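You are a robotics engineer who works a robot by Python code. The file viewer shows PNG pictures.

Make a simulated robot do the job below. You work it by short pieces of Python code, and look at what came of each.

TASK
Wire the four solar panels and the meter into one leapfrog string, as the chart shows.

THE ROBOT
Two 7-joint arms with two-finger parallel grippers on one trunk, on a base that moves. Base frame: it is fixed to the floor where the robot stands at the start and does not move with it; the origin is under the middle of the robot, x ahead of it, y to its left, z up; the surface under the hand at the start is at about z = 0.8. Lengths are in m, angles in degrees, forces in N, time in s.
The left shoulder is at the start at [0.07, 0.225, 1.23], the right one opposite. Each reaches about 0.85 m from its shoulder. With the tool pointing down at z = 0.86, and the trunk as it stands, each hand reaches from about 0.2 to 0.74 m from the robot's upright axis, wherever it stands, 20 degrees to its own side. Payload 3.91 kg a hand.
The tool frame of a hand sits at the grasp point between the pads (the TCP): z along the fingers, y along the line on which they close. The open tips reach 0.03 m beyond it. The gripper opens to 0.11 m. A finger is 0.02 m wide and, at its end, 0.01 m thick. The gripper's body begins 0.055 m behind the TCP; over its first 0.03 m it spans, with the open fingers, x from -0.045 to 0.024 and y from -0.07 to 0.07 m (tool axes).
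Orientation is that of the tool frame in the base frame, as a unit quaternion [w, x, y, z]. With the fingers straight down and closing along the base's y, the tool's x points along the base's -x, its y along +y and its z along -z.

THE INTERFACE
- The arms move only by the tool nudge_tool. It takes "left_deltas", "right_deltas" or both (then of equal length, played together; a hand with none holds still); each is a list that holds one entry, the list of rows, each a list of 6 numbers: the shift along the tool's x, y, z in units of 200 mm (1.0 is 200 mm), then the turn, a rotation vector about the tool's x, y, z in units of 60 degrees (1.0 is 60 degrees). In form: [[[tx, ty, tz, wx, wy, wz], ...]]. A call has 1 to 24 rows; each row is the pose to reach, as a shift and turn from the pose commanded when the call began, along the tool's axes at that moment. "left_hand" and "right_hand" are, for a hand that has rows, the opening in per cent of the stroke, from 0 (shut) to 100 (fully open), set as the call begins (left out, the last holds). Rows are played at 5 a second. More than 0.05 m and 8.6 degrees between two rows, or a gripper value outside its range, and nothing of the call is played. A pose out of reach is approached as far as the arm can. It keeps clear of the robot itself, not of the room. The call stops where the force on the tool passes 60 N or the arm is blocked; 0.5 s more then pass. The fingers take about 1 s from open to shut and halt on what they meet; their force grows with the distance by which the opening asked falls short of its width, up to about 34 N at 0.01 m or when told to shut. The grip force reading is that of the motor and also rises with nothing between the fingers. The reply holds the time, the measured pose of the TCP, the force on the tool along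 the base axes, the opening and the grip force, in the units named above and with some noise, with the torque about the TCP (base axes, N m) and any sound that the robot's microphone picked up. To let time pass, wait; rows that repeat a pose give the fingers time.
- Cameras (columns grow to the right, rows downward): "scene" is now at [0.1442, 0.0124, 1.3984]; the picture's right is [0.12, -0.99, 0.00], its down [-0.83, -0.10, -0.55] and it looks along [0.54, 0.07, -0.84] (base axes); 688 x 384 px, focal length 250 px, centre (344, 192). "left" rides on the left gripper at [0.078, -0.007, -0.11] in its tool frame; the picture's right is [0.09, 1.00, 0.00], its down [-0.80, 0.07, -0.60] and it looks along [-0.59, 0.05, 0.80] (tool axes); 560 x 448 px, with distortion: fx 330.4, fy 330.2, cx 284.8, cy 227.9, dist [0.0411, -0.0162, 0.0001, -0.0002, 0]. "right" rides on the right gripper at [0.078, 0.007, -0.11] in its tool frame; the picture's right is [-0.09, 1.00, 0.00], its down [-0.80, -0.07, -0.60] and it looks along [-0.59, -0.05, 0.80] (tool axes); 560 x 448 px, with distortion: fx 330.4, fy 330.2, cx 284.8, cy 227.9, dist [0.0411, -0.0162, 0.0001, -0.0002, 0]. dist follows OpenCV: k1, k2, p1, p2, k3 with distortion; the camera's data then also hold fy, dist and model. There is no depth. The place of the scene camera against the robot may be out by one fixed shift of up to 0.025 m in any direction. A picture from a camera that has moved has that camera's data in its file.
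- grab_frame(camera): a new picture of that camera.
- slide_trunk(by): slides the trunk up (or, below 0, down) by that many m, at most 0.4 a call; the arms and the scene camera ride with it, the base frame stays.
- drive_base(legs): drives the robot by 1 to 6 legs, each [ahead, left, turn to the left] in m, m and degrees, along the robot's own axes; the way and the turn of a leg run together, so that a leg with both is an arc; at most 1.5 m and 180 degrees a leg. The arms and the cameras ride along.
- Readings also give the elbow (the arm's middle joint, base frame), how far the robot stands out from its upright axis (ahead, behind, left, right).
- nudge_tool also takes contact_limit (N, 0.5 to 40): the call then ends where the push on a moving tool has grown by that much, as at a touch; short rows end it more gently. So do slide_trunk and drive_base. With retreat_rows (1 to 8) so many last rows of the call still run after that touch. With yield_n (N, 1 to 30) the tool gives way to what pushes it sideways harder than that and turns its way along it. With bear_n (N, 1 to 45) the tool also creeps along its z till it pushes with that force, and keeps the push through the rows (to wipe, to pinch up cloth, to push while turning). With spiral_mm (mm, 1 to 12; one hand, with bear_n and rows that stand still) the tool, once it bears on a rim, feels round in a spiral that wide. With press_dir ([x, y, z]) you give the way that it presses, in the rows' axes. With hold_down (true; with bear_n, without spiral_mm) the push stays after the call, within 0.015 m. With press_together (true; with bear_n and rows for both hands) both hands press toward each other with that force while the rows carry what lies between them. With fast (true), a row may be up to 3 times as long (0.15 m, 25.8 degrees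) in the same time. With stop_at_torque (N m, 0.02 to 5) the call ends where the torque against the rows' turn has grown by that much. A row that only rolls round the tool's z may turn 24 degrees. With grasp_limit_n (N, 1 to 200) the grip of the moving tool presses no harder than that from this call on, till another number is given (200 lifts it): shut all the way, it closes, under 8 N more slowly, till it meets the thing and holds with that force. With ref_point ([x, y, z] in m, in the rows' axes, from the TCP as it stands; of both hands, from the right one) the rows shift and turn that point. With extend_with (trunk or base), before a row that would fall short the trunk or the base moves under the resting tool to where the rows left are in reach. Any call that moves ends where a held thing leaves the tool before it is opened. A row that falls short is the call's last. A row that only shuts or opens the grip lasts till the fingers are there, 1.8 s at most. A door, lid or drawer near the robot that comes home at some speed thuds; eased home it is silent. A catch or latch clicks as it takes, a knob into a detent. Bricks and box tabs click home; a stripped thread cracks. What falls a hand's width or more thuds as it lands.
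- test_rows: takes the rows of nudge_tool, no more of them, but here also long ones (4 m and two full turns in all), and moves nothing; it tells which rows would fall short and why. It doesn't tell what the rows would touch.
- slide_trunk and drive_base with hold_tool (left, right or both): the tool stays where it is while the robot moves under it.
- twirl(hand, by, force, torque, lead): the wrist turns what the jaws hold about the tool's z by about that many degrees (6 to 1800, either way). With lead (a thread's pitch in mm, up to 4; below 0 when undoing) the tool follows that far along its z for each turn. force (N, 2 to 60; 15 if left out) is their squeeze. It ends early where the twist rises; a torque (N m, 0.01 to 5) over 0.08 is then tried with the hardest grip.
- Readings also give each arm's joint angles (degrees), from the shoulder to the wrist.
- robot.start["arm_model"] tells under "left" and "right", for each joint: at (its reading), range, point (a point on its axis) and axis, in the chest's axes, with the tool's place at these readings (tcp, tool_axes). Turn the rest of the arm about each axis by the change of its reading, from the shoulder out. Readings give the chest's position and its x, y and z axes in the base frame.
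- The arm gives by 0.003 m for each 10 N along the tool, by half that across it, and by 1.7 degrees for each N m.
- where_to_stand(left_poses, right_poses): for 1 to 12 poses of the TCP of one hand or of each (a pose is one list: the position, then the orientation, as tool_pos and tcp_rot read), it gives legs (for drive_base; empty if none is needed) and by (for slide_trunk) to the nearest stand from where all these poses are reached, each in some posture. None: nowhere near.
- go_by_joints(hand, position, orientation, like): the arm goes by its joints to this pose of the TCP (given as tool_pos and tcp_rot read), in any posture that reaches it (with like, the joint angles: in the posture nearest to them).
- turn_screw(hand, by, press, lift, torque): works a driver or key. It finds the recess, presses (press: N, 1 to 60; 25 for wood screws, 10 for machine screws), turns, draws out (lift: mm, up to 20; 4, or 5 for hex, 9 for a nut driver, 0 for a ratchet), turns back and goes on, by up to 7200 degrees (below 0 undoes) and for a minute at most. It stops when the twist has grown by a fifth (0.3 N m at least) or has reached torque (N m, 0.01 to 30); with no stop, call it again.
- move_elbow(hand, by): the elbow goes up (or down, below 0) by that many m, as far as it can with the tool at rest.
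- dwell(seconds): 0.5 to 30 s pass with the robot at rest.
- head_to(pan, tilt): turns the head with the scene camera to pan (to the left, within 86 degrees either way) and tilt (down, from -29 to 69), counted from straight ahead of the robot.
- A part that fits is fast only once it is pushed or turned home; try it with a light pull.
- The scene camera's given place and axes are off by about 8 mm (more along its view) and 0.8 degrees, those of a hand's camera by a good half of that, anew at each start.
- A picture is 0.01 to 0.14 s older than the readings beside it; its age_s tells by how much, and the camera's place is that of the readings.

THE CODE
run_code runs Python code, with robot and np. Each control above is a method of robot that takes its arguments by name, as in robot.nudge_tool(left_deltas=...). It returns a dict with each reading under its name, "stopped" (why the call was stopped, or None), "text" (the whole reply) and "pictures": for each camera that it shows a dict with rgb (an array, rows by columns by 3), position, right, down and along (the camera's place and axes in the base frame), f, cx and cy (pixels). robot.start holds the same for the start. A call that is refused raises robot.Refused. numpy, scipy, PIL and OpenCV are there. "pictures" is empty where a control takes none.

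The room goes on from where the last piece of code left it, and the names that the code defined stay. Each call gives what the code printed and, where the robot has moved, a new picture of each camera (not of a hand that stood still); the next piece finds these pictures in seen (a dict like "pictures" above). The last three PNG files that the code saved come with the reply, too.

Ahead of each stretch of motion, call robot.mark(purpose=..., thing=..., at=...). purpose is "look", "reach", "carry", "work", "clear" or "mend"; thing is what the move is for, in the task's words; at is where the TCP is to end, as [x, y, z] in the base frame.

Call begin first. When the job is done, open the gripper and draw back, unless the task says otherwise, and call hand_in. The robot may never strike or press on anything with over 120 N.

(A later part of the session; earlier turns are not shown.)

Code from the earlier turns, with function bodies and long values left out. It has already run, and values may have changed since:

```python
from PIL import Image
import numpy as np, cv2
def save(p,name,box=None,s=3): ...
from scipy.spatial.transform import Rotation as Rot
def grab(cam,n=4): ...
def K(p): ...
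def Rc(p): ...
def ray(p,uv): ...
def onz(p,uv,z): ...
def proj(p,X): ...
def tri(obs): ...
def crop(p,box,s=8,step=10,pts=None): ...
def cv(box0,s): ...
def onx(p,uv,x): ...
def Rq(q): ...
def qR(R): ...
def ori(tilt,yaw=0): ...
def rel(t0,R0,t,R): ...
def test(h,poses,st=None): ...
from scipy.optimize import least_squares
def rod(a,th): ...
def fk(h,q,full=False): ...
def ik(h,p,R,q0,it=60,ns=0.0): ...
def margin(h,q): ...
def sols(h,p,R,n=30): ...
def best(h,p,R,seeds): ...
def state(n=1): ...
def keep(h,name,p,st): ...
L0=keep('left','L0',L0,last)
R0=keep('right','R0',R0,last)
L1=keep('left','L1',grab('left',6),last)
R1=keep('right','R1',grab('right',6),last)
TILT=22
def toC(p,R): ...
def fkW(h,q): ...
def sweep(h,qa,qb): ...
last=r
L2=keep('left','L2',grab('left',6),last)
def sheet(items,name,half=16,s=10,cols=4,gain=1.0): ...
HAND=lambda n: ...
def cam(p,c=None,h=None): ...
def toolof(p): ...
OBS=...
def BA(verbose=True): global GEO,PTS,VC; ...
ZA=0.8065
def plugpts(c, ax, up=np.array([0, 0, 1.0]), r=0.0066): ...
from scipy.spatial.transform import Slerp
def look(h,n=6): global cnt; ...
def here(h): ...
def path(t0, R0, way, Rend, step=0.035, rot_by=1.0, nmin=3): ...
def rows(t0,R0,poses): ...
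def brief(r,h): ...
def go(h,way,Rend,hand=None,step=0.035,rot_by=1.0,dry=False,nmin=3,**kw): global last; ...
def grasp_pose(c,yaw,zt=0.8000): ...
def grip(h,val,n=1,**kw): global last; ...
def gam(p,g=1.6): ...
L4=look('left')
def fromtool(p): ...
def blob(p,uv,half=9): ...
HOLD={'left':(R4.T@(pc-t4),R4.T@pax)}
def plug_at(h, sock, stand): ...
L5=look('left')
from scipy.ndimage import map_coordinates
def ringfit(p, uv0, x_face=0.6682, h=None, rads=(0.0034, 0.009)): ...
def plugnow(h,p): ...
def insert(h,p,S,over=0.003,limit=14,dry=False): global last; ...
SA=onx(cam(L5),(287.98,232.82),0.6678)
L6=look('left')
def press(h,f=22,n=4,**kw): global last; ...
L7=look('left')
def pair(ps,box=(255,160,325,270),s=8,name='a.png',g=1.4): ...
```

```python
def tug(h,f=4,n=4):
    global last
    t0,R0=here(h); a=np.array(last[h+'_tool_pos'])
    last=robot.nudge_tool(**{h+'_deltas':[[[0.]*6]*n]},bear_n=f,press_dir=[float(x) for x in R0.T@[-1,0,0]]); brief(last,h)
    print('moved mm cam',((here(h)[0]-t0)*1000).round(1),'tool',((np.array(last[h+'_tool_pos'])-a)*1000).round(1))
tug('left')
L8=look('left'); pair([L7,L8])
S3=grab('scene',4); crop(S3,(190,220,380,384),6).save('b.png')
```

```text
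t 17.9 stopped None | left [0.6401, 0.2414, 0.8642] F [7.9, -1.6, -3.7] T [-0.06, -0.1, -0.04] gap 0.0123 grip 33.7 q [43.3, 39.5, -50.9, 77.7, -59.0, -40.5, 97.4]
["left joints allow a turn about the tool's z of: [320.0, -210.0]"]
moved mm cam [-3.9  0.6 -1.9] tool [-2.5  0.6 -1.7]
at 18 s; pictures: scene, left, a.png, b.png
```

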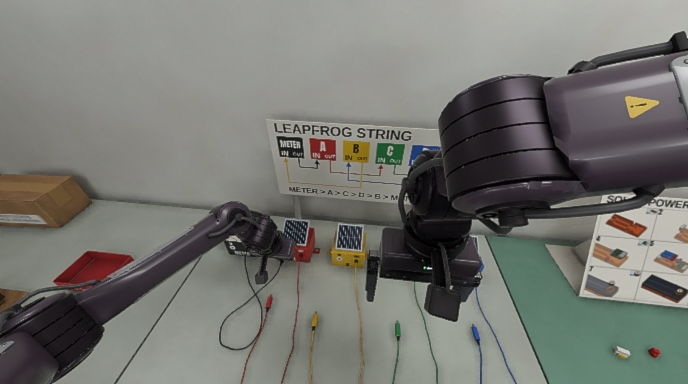

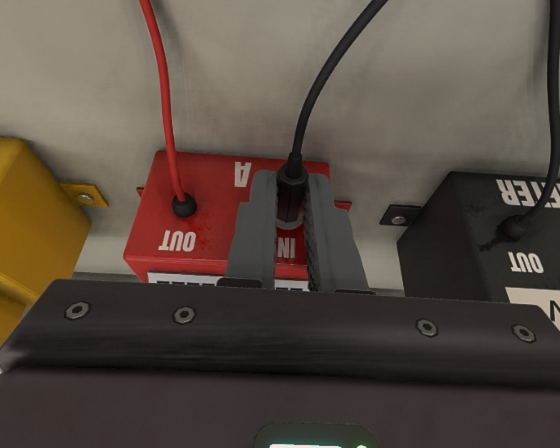

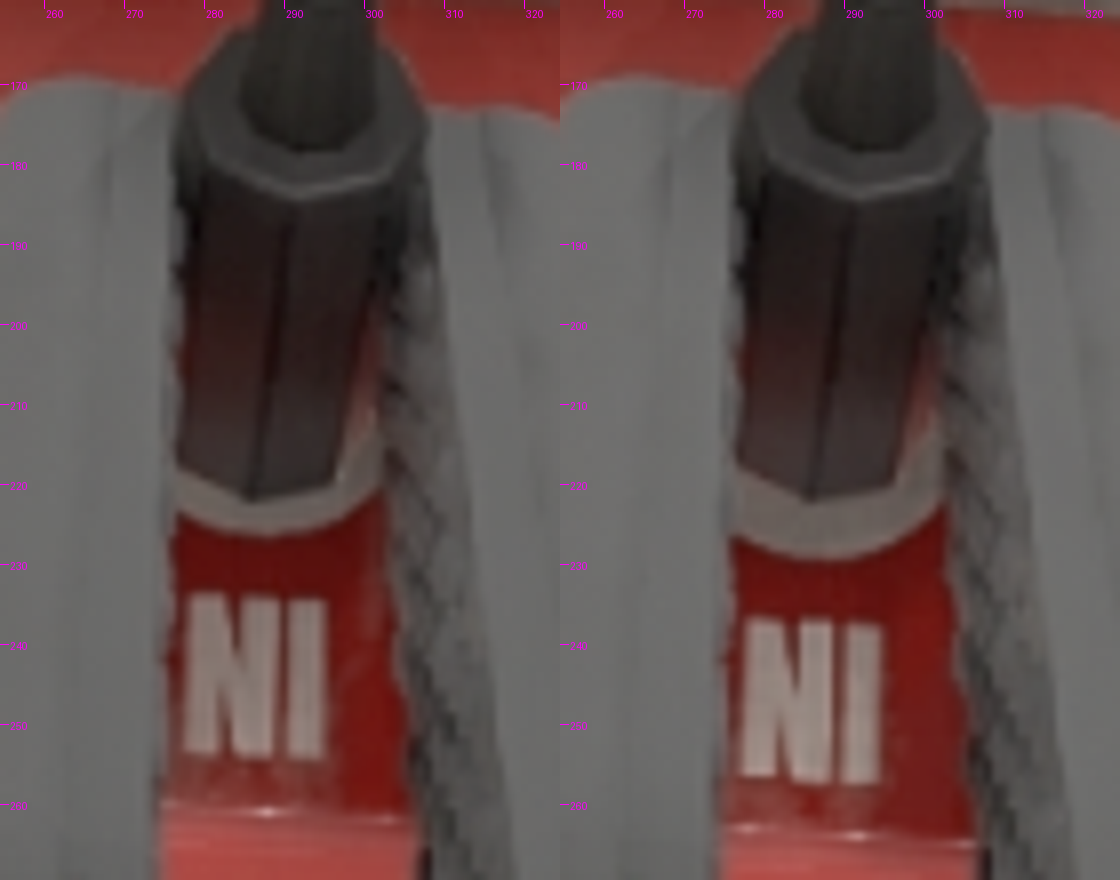

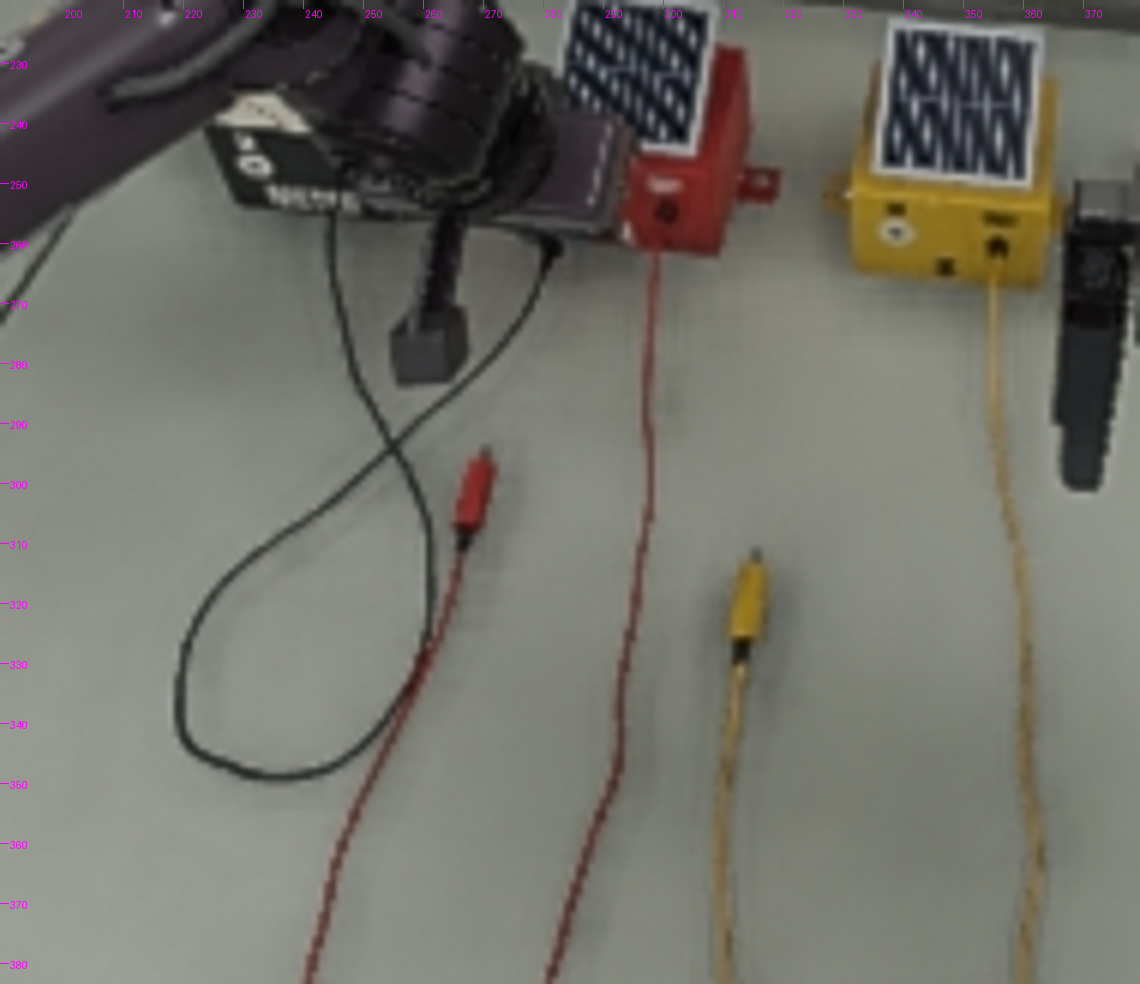

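```python
press('left',4,3)
L9=look('left'); pair([L7,L8,L9],s=7)
```

```text
t 18.6 stopped None | left [0.6405, 0.2415, 0.8646] F [-8.0, -1.1, 1.9] T [-0.05, 0.17, -0.02] gap 0.0123 grip 34.4 q [44.2, 38.4, -51.0, 75.5, -60.0, -40.2, 96.7]
["left joints allow a turn about the tool's z of: [320.0, -210.0]"]
moved mm cam [ 0.2 -0.3  1.2] tool [0.4 0.1 0.4]
at 19 s; pictures: scene, a.png
```

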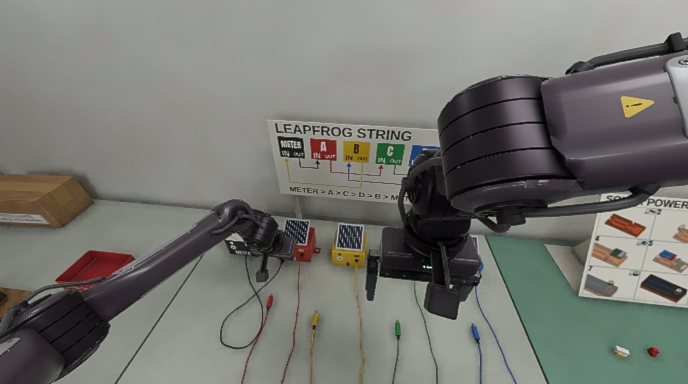

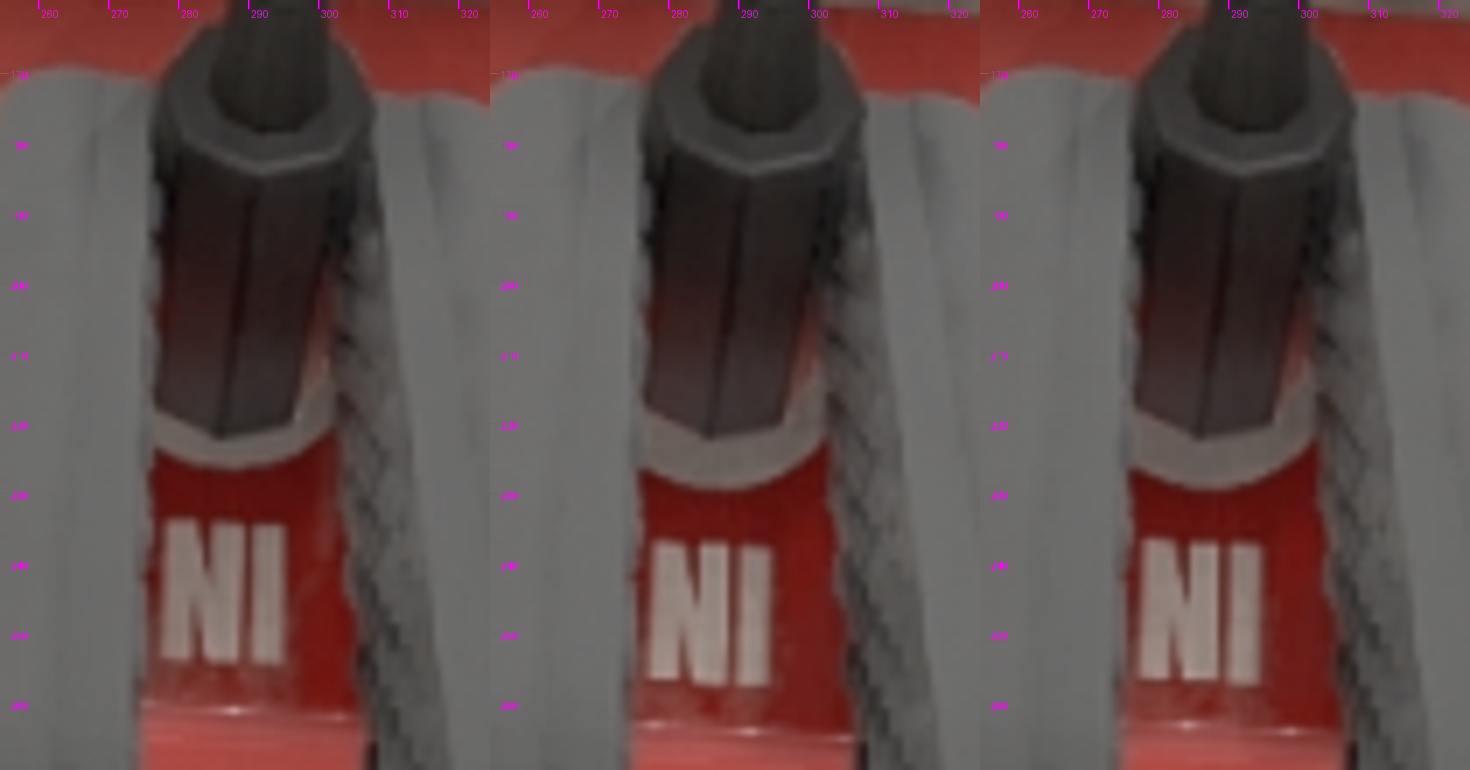

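```python
robot.mark(purpose="mend", thing="the meter's black plug into IN of panel A", at=[0.6426,0.2408,0.8659])
press('left',22,4)
L10=look('left'); pair([L7,L9,L10],s=7)
for q_,t_,f_ in (([41.6, 42.0, -51.0, 82.9, -60.6, -40.8, 100.2],[0.6175, 0.2392, 0.8666],1),([44.3, 38.6, -51.3, 75.8, -60.2, -39.8, 97.0],[0.6388, 0.2411, 0.8651],-11),([45.4, 37.3, -51.4, 73.3, -60.7, -39.7, 96.2],[0.6426, 0.2408, 0.8659],-21),([43.3, 39.5, -50.9, 77.7, -59.0, -40.5, 97.4],[0.6401, 0.2414, 0.8642],7.9),([44.2, 38.4, -51.0, 75.5, -60.0, -40.2, 96.7],[0.6405, 0.2415, 0.8646],-8),(last['left_joint angles'],last['left_tool_pos'],last['left_contact_force'][0])):
    print(f_,((fkW('left',q_)[0]-t_)*1000).round(1))
print(last['chest position'],last['chest axes'])
```

```text
t 19.7 stopped None | left [0.6426, 0.2417, 0.8648] F [-23.3, -2.6, 4.9] T [-0.1, 0.36, -0.01] gap 0.0123 grip 33.9 q [45.3, 37.1, -51.0, 73.1, -60.9, -39.9, 96.0]
["left joints allow a turn about the tool's z of: [320.0, -210.0]"]
moved mm cam [ 3.7 -0.7 -0.3] tool [2.1 0.2 0.2]
1 [-1.4 -0.4  0.9]
-11 [-0.7 -0.8 -1.7]
-21 [ 1.7 -0.4 -3.2]
7.9 [-3.5 -0.5  1.5]
-8 [-0.9 -0.2 -1.3]
-23.3 [ 2.  -1.2 -1.9]
[0.0401, 0.0004, 1.2901] [[1.0, 0.0005, 0.0002], [-0.0005, 1.0, -0.0001], [-0.0002, 0.0001, 1.0]]
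at 20 s; pictures: scene, a.png
```

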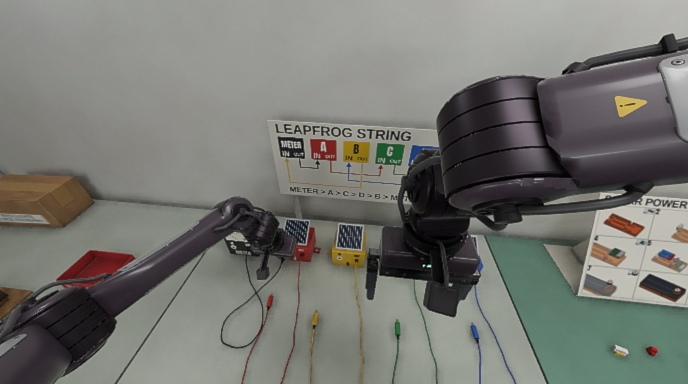

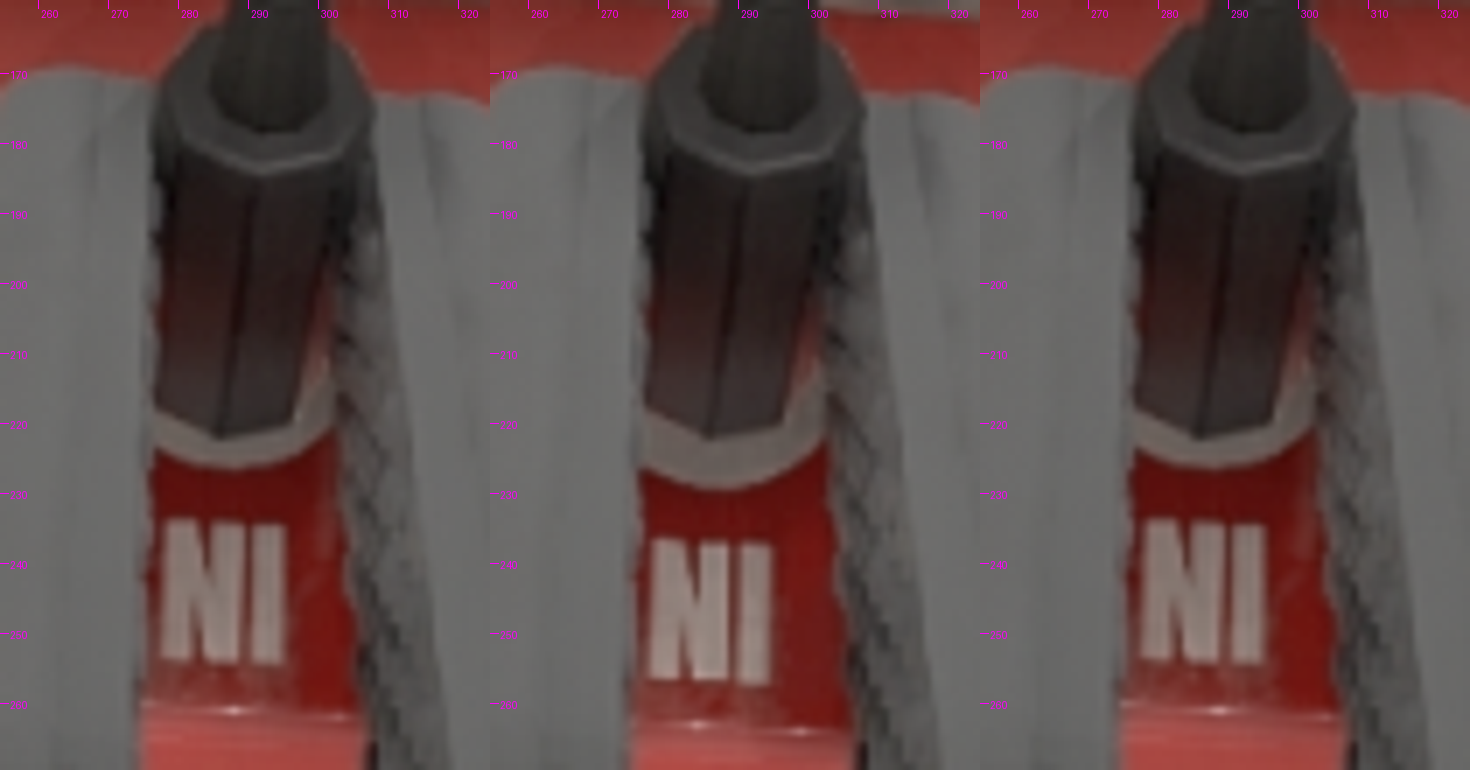

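```python
last=robot.dwell(seconds=0.5); brief(last,'left'); print(last['chest position'])
```

```text
t 20.2 stopped None | left [0.6426, 0.2417, 0.8648] F [-23.0, -2.2, 5.9] T [-0.08, 0.3, 0.0] gap 0.0123 grip 34.5 q [45.4, 37.1, -51.0, 72.9, -61.0, -39.9, 96.0]
[0.0398, 0.0004, 1.29]
at 20 s; pictures: scene
```

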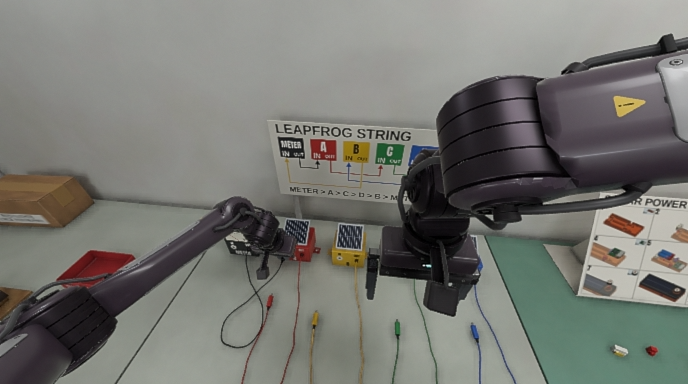

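```python
def shift(h,d,n=2,**kw):
    global last
    t0,R0=here(h); ps=[(t0+np.array(d)*(i+1)/n,R0) for i in range(n)]
    last=robot.nudge_tool(**{h+'_deltas':rows(t0,R0,ps)},**kw); brief(last,h)
robot.mark(purpose="clear", thing="the meter's black plug", at=[0.6426,0.2417,0.8648])
shift('left',[-0.005,0,0.0005])
L11=look('left'); pair([L10,L11],s=7)
```

```text
t 20.8 stopped None | left [0.6425, 0.2417, 0.8647] F [-14.7, -2.2, 4.4] T [-0.02, 0.24, -0.01] gap 0.0123 grip 34.5 q [44.9, 37.5, -50.9, 74.0, -60.7, -40.1, 96.3]
["left joints allow a turn about the tool's z of: [320.0, -210.0]"]
at 21 s; pictures: scene, a.png
```

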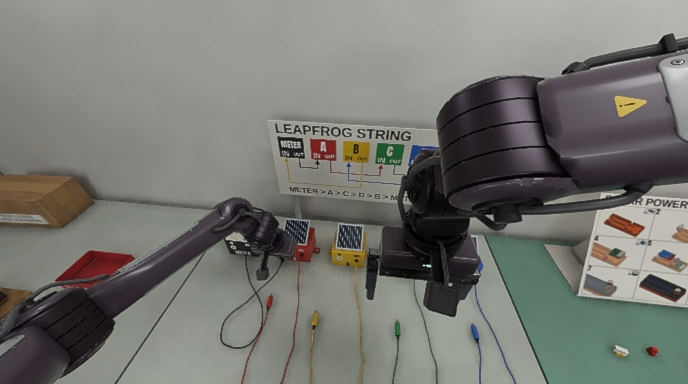

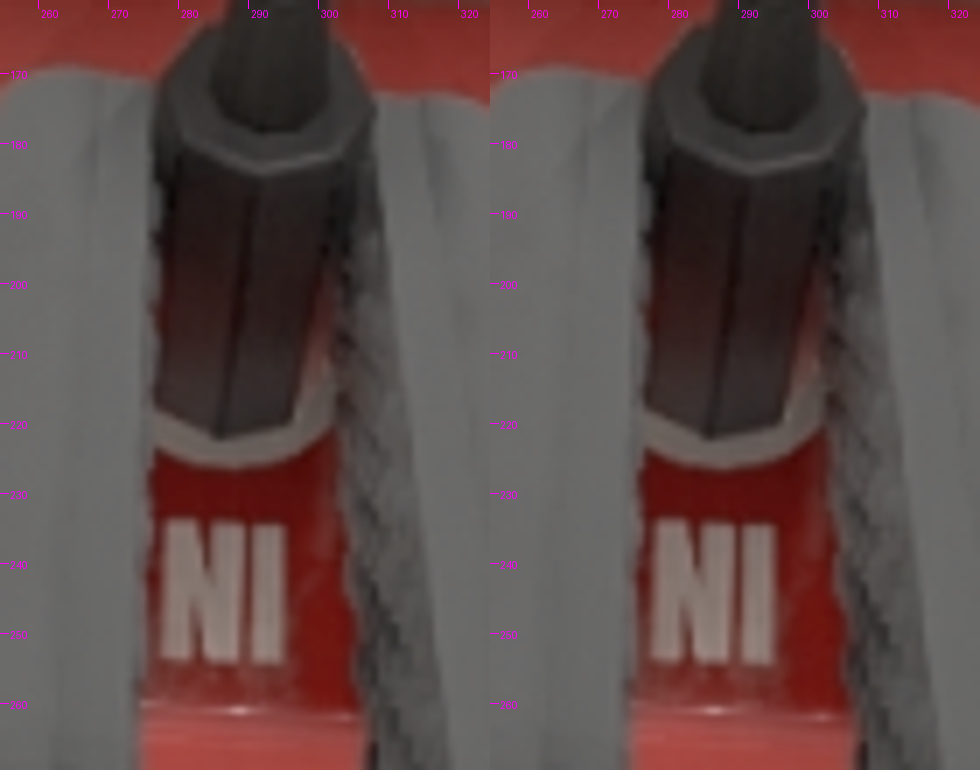

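```python
shift('left',[-0.008,0,0.0008])
if abs(last['left_contact_force'][0])<5:
    grip('left',22)
    L12=look('left')
    rc=np.array([0.5255,0.2467,ZA]); tg,Rg=grasp_pose(rc,6)
    pre=tg+[-0.012,0,0.055]
    t0,_=here('left')
    robot.mark(purpose="reach", thing="panel A's red plug", at=pre.tolist())
    go('left',[t0+[-0.012,0,0.045],[0.56,0.246,0.925],pre],Rg,step=0.03)
    L13=look('left'); save(gam(L13,1.2),'a.png',(150,20,430,300),4); pair([L11,L12],name='b.png',s=6)
```

```text
t 21.5 stopped None | left [0.6437, 0.2411, 0.8649] F [4.7, 0.1, -3.3] T [0.0, 0.02, 0.01] gap 0.0123 grip 34.1 q [43.7, 38.8, -50.7, 76.6, -59.6, -40.7, 97.1]
["left joints allow a turn about the tool's z of: [320.0, -210.0]"]
t 23.0 stopped None | left [0.6409, 0.242, 0.8645] F [-0.3, -0.7, 0.4] T [0.0, -0.02, 0.0] gap 0.0245 grip 0.1 q [43.7, 38.8, -50.6, 76.5, -59.9, -40.5, 97.1]
["left joints allow a turn about the tool's z of: [320.0, -210.0]"]
t 25.1 stopped None | left [0.5007, 0.2465, 0.8878] F [0.3, 0.2, -0.2] T [0.02, -0.02, 0.01] gap 0.0245 grip 0.2 q [27.6, 54.5, -44.8, 110.4, -69.1, -48.0, 124.1]
["left joints allow a turn about the tool's z of: [310.0, -240.0]"]
  err mm [-1.7 -0.2  0.4] deg [0.24 0.   0.22]
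at 25 s; pictures: scene, left, a.png, b.png
```

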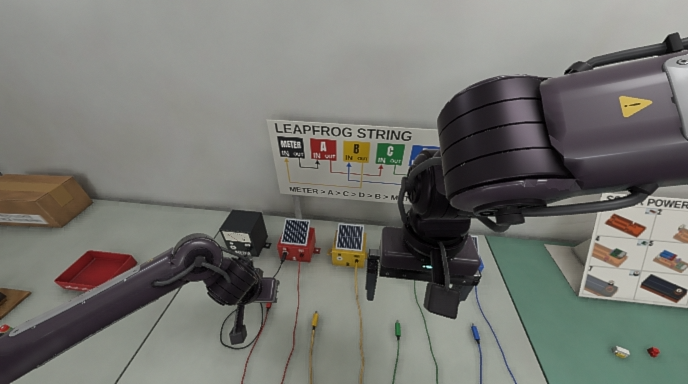

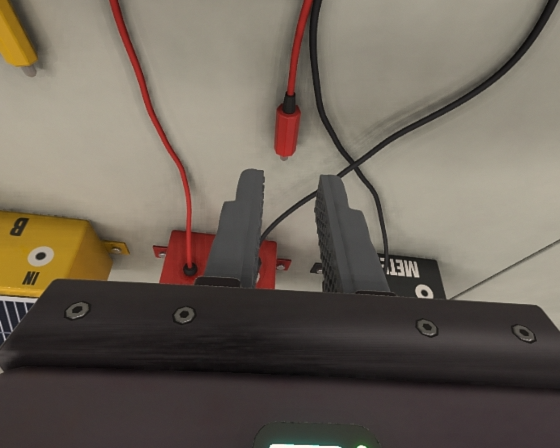

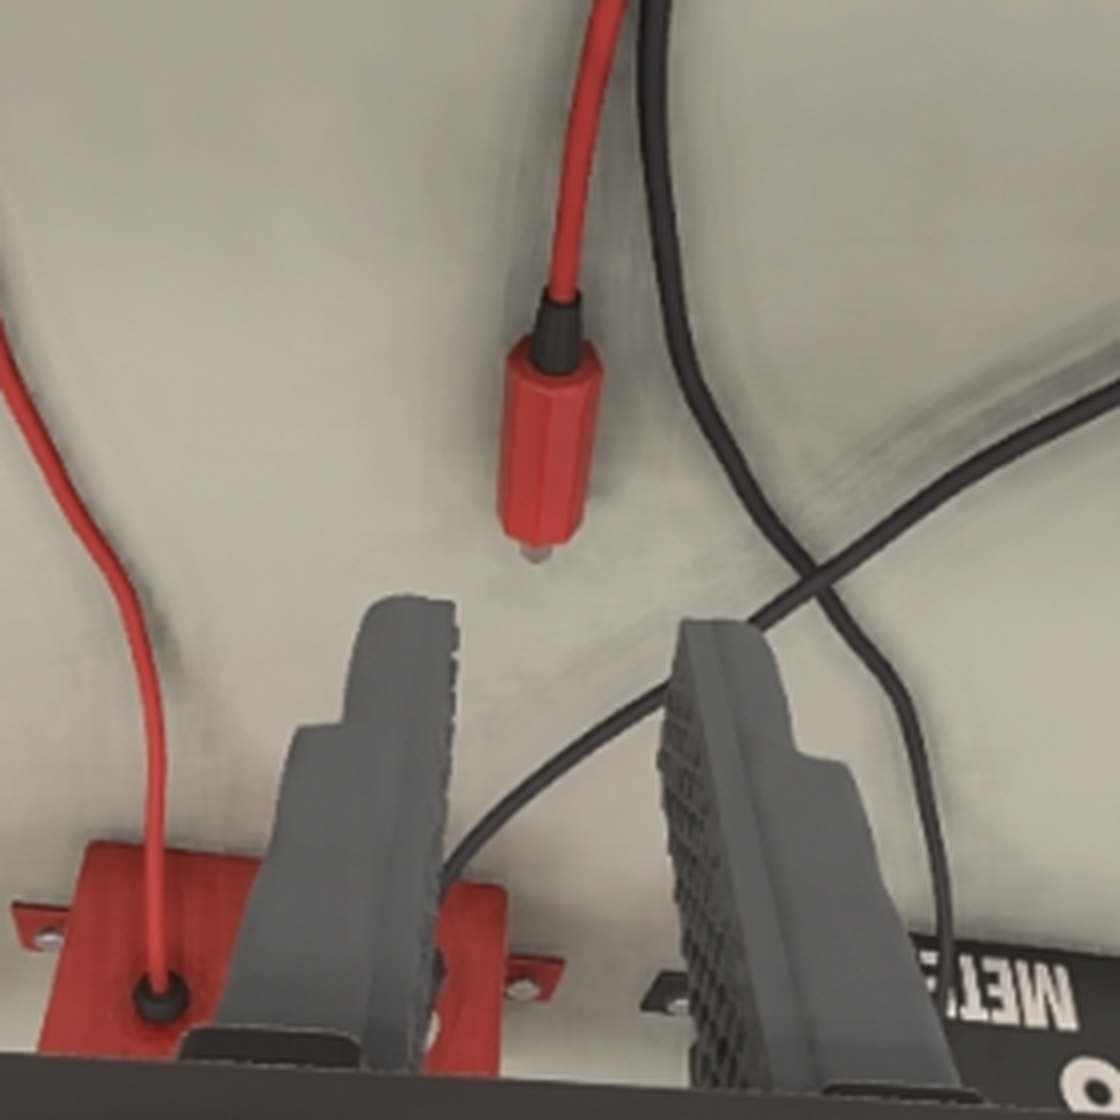

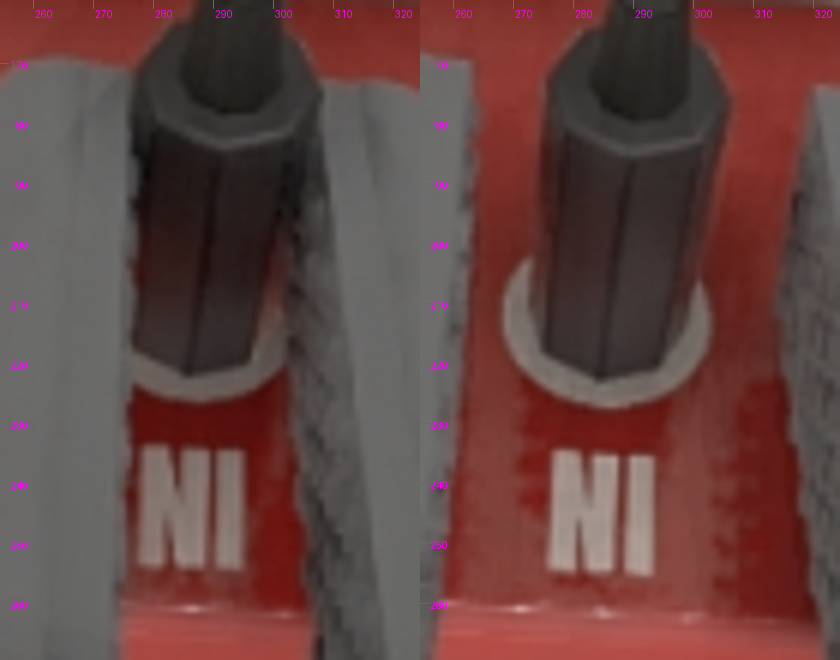

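```python
def colmask(p,col):
    a=p['rgb'].astype(float); R,G,B=a[...,0],a[...,1],a[...,2]; s=R+G+B+1
    return {'red':(R-G)/s,'green':(G-R)/s,'blue':(B-R)/s,'yellow':(R-B)/s}[col]
def fitplug(p,col,c0,yaw0,z=ZA,show='a.png'):
    # fit the silhouette of the body (an 8-sided prism) to the colour mask
    c=cam(p); m=colmask(p,col); uv=proj(c,c0); u,v=int(uv[0]),int(uv[1]); H=45
    sub=m[max(0,v-H):v+H,u-H:u+H]; v0=max(0,v-H); bg=np.median(sub); fg=np.percentile(sub,97)
    M=np.clip((sub-bg)/(fg-bg)*1.3-0.15,0,1); yy,xx=np.mgrid[v0:v+H,u-H:u+H]
    def model(x):
        ax=np.array([np.cos(x[2]),np.sin(x[2]),0]); cc=np.r_[x[:2],z]; s=np.cross([0,0,1],ax)
        ring=lambda d,r:[cc+d*ax+r*(np.cos(a)*s+np.sin(a)*np.array([0,0,1])) for a in np.arange(8)*np.pi/4]
        def sd(pts):
            q=proj(c,pts); from scipy.spatial import ConvexHull
            e=ConvexHull(q).equations; return np.max(e[:,0,None,None]*xx+e[:,1,None,None]*yy+e[:,2,None,None],0)
        b=sd(ring(-.0148,.0066)+ring(.0148,.0066)); boot=sd(ring(-.0148,.004)+ring(-.06,.003))
        return np.clip(.5-b/1.5,0,1),(boot>2)&(b<5)
    x=np.r_[c0[:2],np.radians(yaw0)]
    for it in range(3):
        W=model(x)[1]
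        x=least_squares(lambda y:(model(y)[0]-M)[W],x,x_scale=[1e-3,1e-3,.03],diff_step=None).x
    cc=np.r_[x[:2],z]; ax=np.array([np.cos(x[2]),np.sin(x[2]),0]); uv=proj(c,cc); u,v=int(uv[0]),int(uv[1])
    if show: crop(gam(p,1.2),(u-50,v-50,u+50,v+50),9,10,proj(c,plugpts(cc,ax))).save(show)
    return cc,np.degrees(x[2])
rc,ryaw=fitplug(L13,'red',np.array([0.5255,0.2467,ZA]),6); print(rc,ryaw)
c=cam(L13); f=cv((150,20),4)
ax=ori(0,ryaw)@[-1,0,0]; sd=np.cross([0,0,1],ax)
for X,Y in ((668,290),(682,350),(700,400),(735,460),(770,520)):
    w=onz(c,f(X,Y),0.802)-rc; print('black lead along,side mm',round(w@ax*1000,1),round(w@sd*1000,1))
print(ringfit(L13,(40,256))); print(ringfit(L13,(424,292)))
```

```text
[0.52449245 0.24622489 0.8065    ] 6.275462652571455
black lead along,side mm -24.0 14.2
black lead along,side mm -14.7 17.7
black lead along,side mm -6.4 21.8
black lead along,side mm 4.3 29.2
black lead along,side mm 16.2 37.3
(array([ 40.36871112, 255.65980263]), array([0.6682    , 0.07074553, 0.8389613 ]), array([0.00344716, 0.00903203]), [72, 72])
(array([423.97952049, 292.67783716]), array([0.6682    , 0.41113984, 0.83926928]), array([0.0034061 , 0.00896622]), [63, 59])
at 25 s; pictures: a.png
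```

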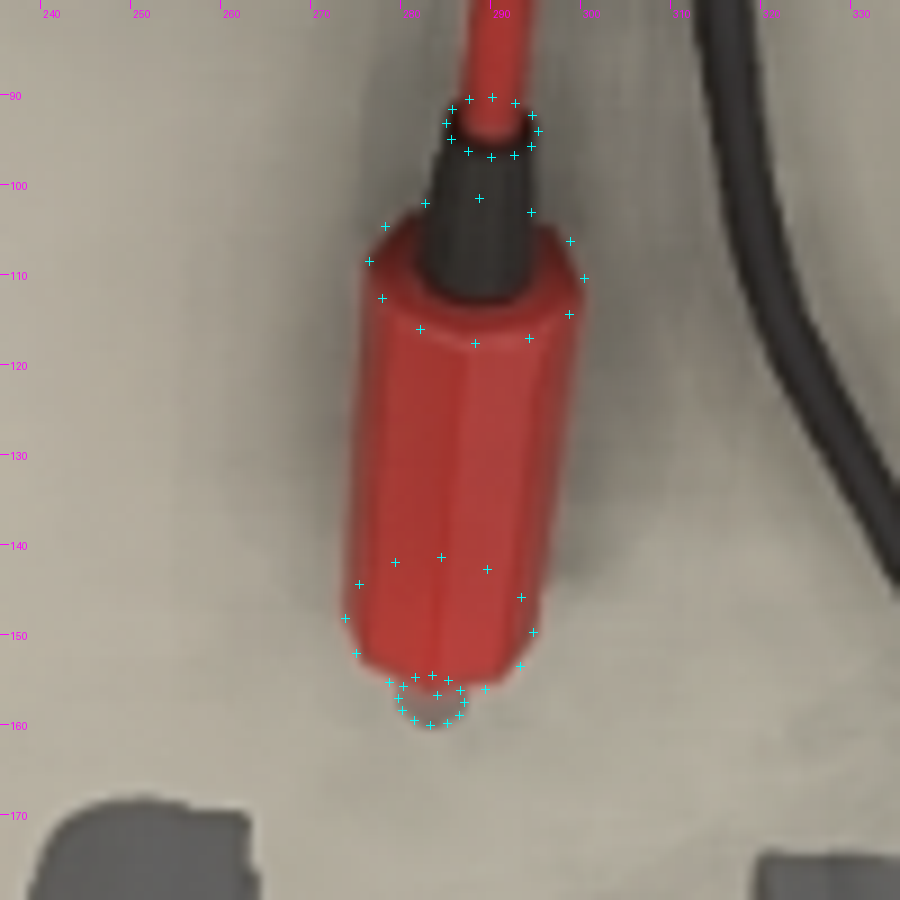

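```python
tg,Rg=grasp_pose(rc-0.0008*sd,ryaw)
robot.mark(purpose="reach", thing="panel A's red plug", at=tg.tolist())
go('left',[tg+[-0.001,0,0.025],tg],Rg,hand=17.5,step=0.018)
L14=look('left'); crop(gam(L14,1.2),(200,100,380,290),5,10,proj(cam(L14),plugpts(rc,ax))).save('a.png')
```

```text
t 26.4 stopped None | left [0.5145, 0.243, 0.8344] F [0.4, -0.7, 2.5] T [0.04, -0.03, -0.03] gap 0.0193 grip 0.1 q [26.2, 52.1, -50.8, 101.9, -53.6, -48.1, 111.7]
["left joints allow a turn about the tool's z of: [320.0, -200.0]"]
  err mm [-0.  -0.8  0.2] deg [ 0.17  0.16 -0.13]
at 27 s; pictures: scene, left, a.png
```

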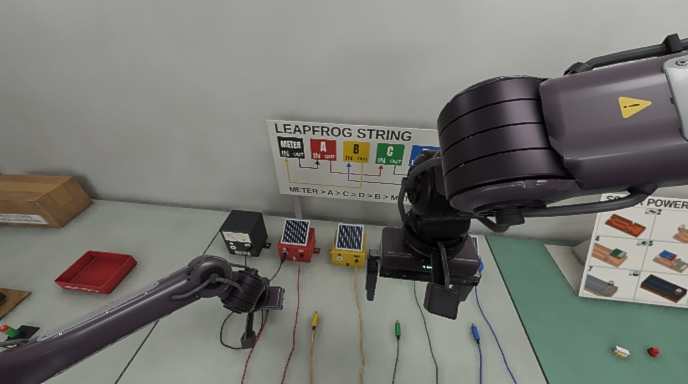

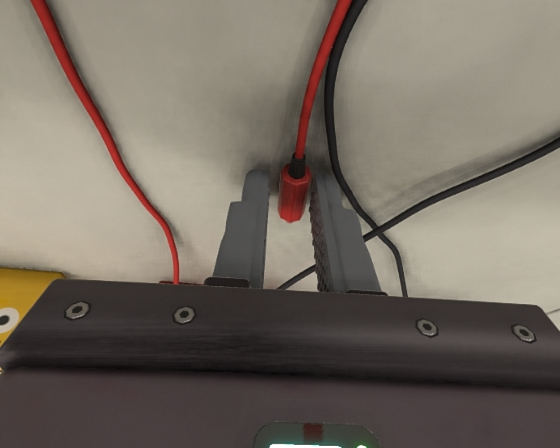

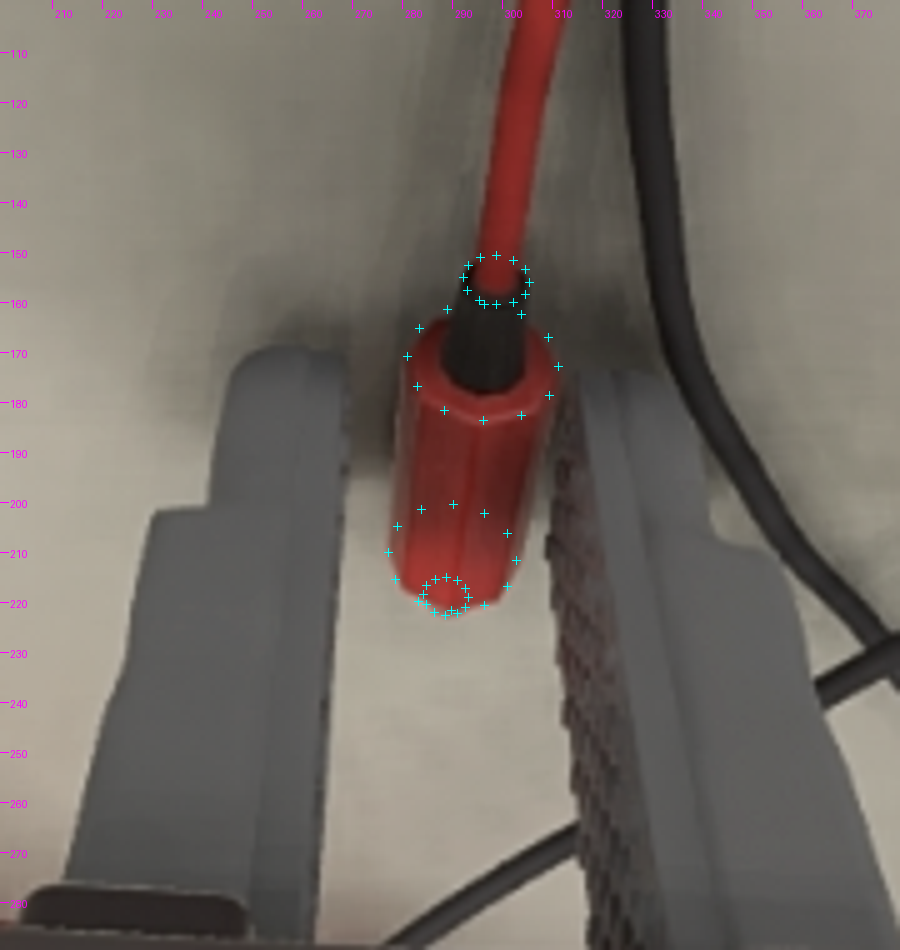

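```python
grip('left',0)
L15=look('left'); pair([L4,L15],(255,145,325,235),9)
preR=np.array([0.45,-0.31,0.96])
qR_,e=ik('right',*toC(preR,ori(TILT)),[40,70,-55,115,-55,-30,115],80,0.0); print(qR_.round(),e,margin('right',qR_))
sweep('right',last['right_joint angles'],qR_)
robot.mark(purpose="reach", thing="panel C's green plug", at=preR.tolist())
last=robot.go_by_joints(hand='right',position=preR.tolist(),orientation=qR(ori(TILT)),like=qR_.tolist()); brief(last,'right'); brief(last,'left')
R2=look('right'); save(R2,'b.png',(0,0,560,310),2.5)
```

```text
t 27.4 stopped None | left [0.5125, 0.2437, 0.8324] F [0.6, -0.3, 1.5] T [0.02, -0.03, 0.0] gap 0.0122 grip 33.9 q [25.9, 52.3, -50.8, 102.1, -53.2, -48.0, 111.5]
["left joints allow a turn about the tool's z of: [320.0, -200.0]"]
[ 38.  82. -54. 127. -63. -28. 125.] 8.740145250696537e-07 16.86559348953763
0.0 [ 0.406 -0.072  1.138] [-0. -0. -1.] [-1.  0.  0.] elbow [ 0.29 -0.33  1.51]
0.12 [ 0.404 -0.041  1.12 ] [-0.02  0.18 -0.98] [-0.79  0.6   0.13] elbow [ 0.32 -0.36  1.45]
0.25 [ 0.411 -0.025  1.109] [-0.02  0.35 -0.94] [-0.18  0.92  0.34] elbow [ 0.34 -0.39  1.39]
0.38 [ 0.427 -0.027  1.097] [ 0.03  0.47 -0.88] [0.56 0.73 0.4 ] elbow [ 0.33 -0.42  1.34]
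0.5 [ 0.448 -0.049  1.077] [ 0.12  0.52 -0.85] [0.98 0.08 0.19] elbow [ 0.31 -0.45  1.29]
0.62 [ 0.467 -0.092  1.049] [ 0.22  0.49 -0.84] [ 0.77 -0.61 -0.15] elbow [ 0.28 -0.48  1.26]
0.75 [ 0.475 -0.154  1.015] [ 0.31  0.39 -0.87] [ 0.08 -0.92 -0.39] elbow [ 0.23 -0.49  1.24]
0.88 [ 0.469 -0.229  0.983] [ 0.37  0.22 -0.9 ] [-0.64 -0.65 -0.41] elbow [ 0.19 -0.51  1.24]
1.0 [ 0.45 -0.31  0.96] [ 0.37  0.   -0.93] [-0.93 -0.   -0.37] elbow [ 0.16 -0.52  1.25]
t 34.3 stopped None | right [0.4506, -0.3096, 0.9602] F [0.3, -0.3, 0.1] T [-0.03, 0.0, -0.03] gap 0.1101 grip 0.0 q [39.0, 82.2, -54.1, 127.5, -63.5, -27.9, 125.7]
t 34.3 stopped None | left [0.5117, 0.2435, 0.8315] F [-0.4, 0.1, -0.2] T [-0.02, -0.04, -0.01] gap 0.0122 grip 33.7 q [26.1, 52.2, -50.5, 102.3, -54.1, -48.1, 112.0]
at 34 s; pictures: scene, right, left, a.png, b.png
```

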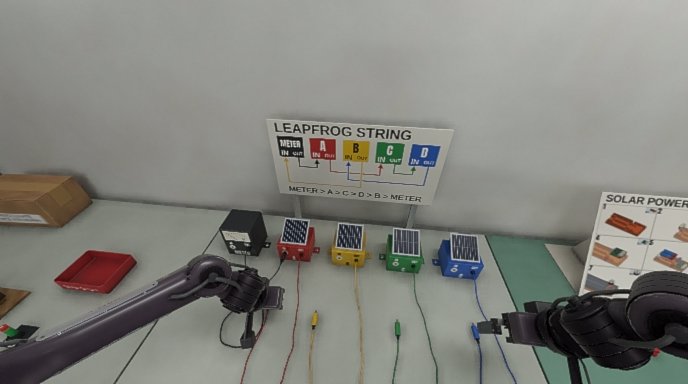

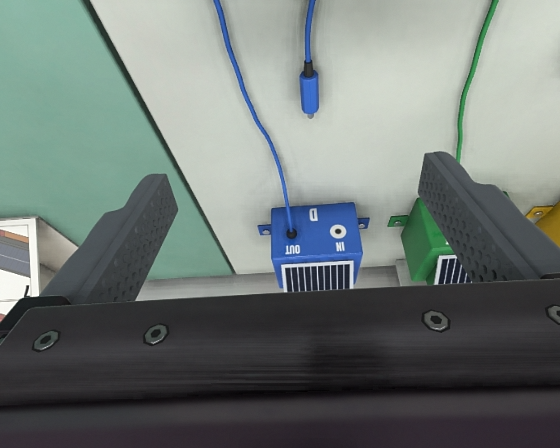

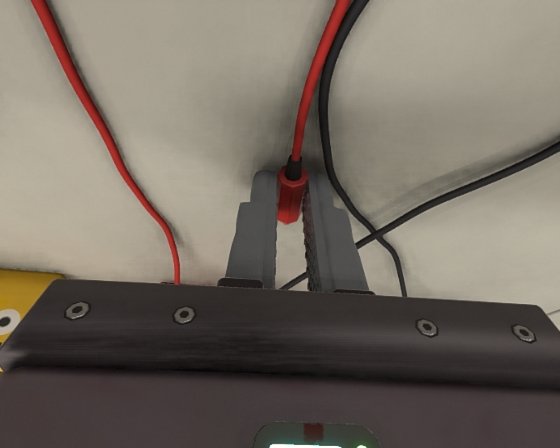

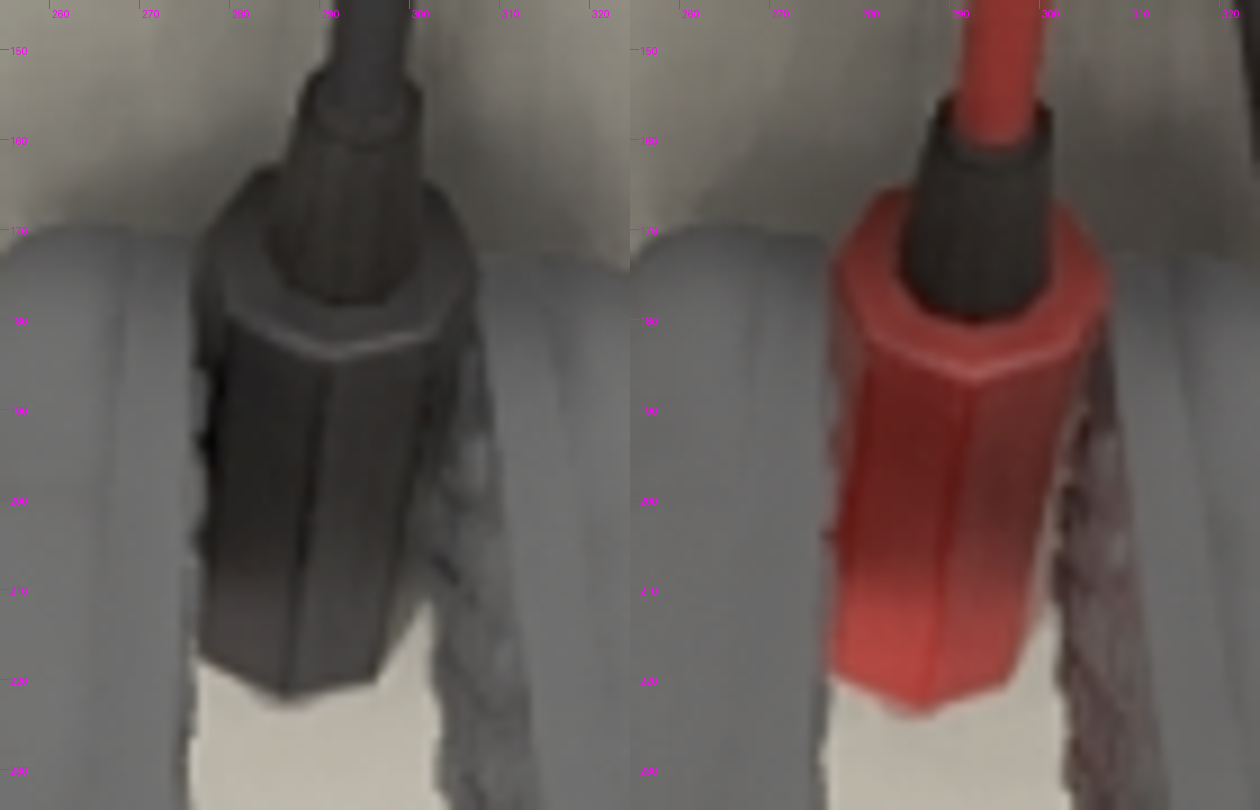

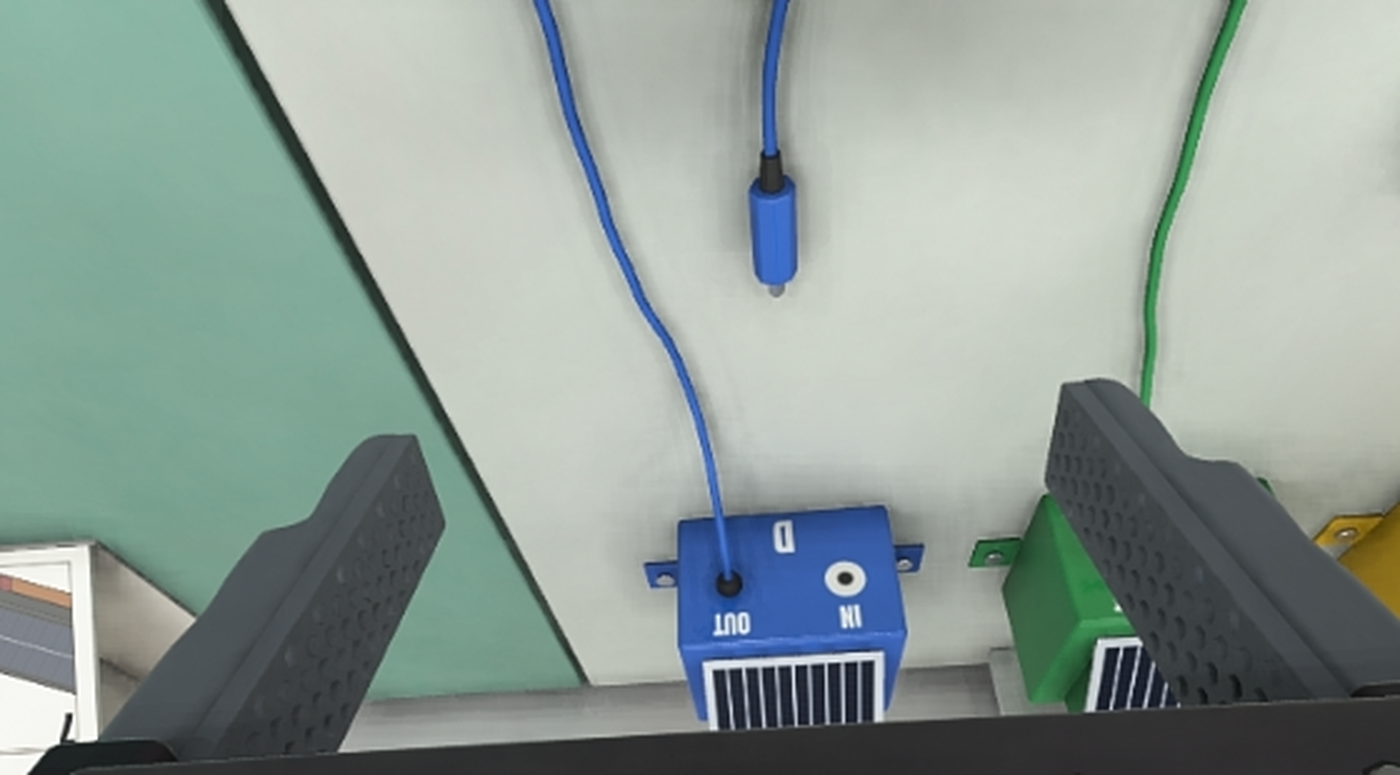

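```python
for nm,p,uv in (('Ds',R0,(176.2,296.2)),('Ds',R1,(179,251)),('Ds',R2,(338,231)),('Cs',R1,(285,244.5)),('Bs',R1,(395.5,238)),('Bs',L1,(121,164)),('Bs',L13,(40,256)),('Ms',L13,(424,292.7)),('As',L0,(223,212.2)),('As',L1,(227.5,171.7)),('As',L5,(288,232.8))):
    f=ringfit(p,uv); print(nm,p['name'],f[0].round(2),f[1].round(4),f[2].round(5),f[3])
    if min(f[3])>50: OBS.setdefault(nm,{})[p['name']]=tuple(f[0])
bb=tri([(cam(R0),(122.2,182.2)),(cam(R2),(308,61.5))])[0]
sheet([(p,proj(cam(p),X),p['name']) for p,X in ((R0,bb),(R1,bb),(R2,bb),(R0,[.463,-.098,ZA]),(R1,[.463,-.098,ZA]),(R1,PTS['rboot']),(R1,[.7185,-.1835,.8044]),(R2,[.7185,-.1835,.8044]))],'a.png',14,12,4,1.2)
print(bb)
```

```text
Ds R0 [176.07 296.37] [ 0.6682 -0.2699  0.8328] [0.0033  0.00883] [55, 55]
Ds R1 [178.46 250.7 ] [ 0.6682 -0.2699  0.8347] [0.00312 0.00913] [72, 72]
Ds R2 [337.63 230.92] [ 0.6682 -0.2694  0.8364] [0.0034  0.00904] [72, 72]
Cs R1 [284.34 244.12] [ 0.6682 -0.0993  0.8352] [0.00331 0.00903] [72, 72]
Bs R1 [394.49 237.43] [0.6682 0.0717 0.8357] [0.00313 0.00897] [72, 72]
Bs L1 [120.21 163.36] [0.6682 0.0715 0.8399] [0.00345 0.00879] [72, 66]
Bs L13 [ 40.37 255.66] [0.6682 0.0707 0.839 ] [0.00345 0.00903] [72, 72]
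Ms L13 [423.98 292.68] [0.6682 0.4111 0.8393] [0.00341 0.00897] [63, 59]
As L0 [222.99 212.17] [0.6682 0.2399 0.8381] [0.00319 0.00904] [72, 72]
As L1 [227.61 171.66] [0.6682 0.2409 0.84  ] [0.00318 0.00875] [72, 72]
As L5 [287.98 232.82] [0.6682 0.2408 0.8387] [0.00348 0.00906] [72, 58]
[ 0.48561778 -0.29628468  0.80250854]
at 34 s; pictures: a.png
```

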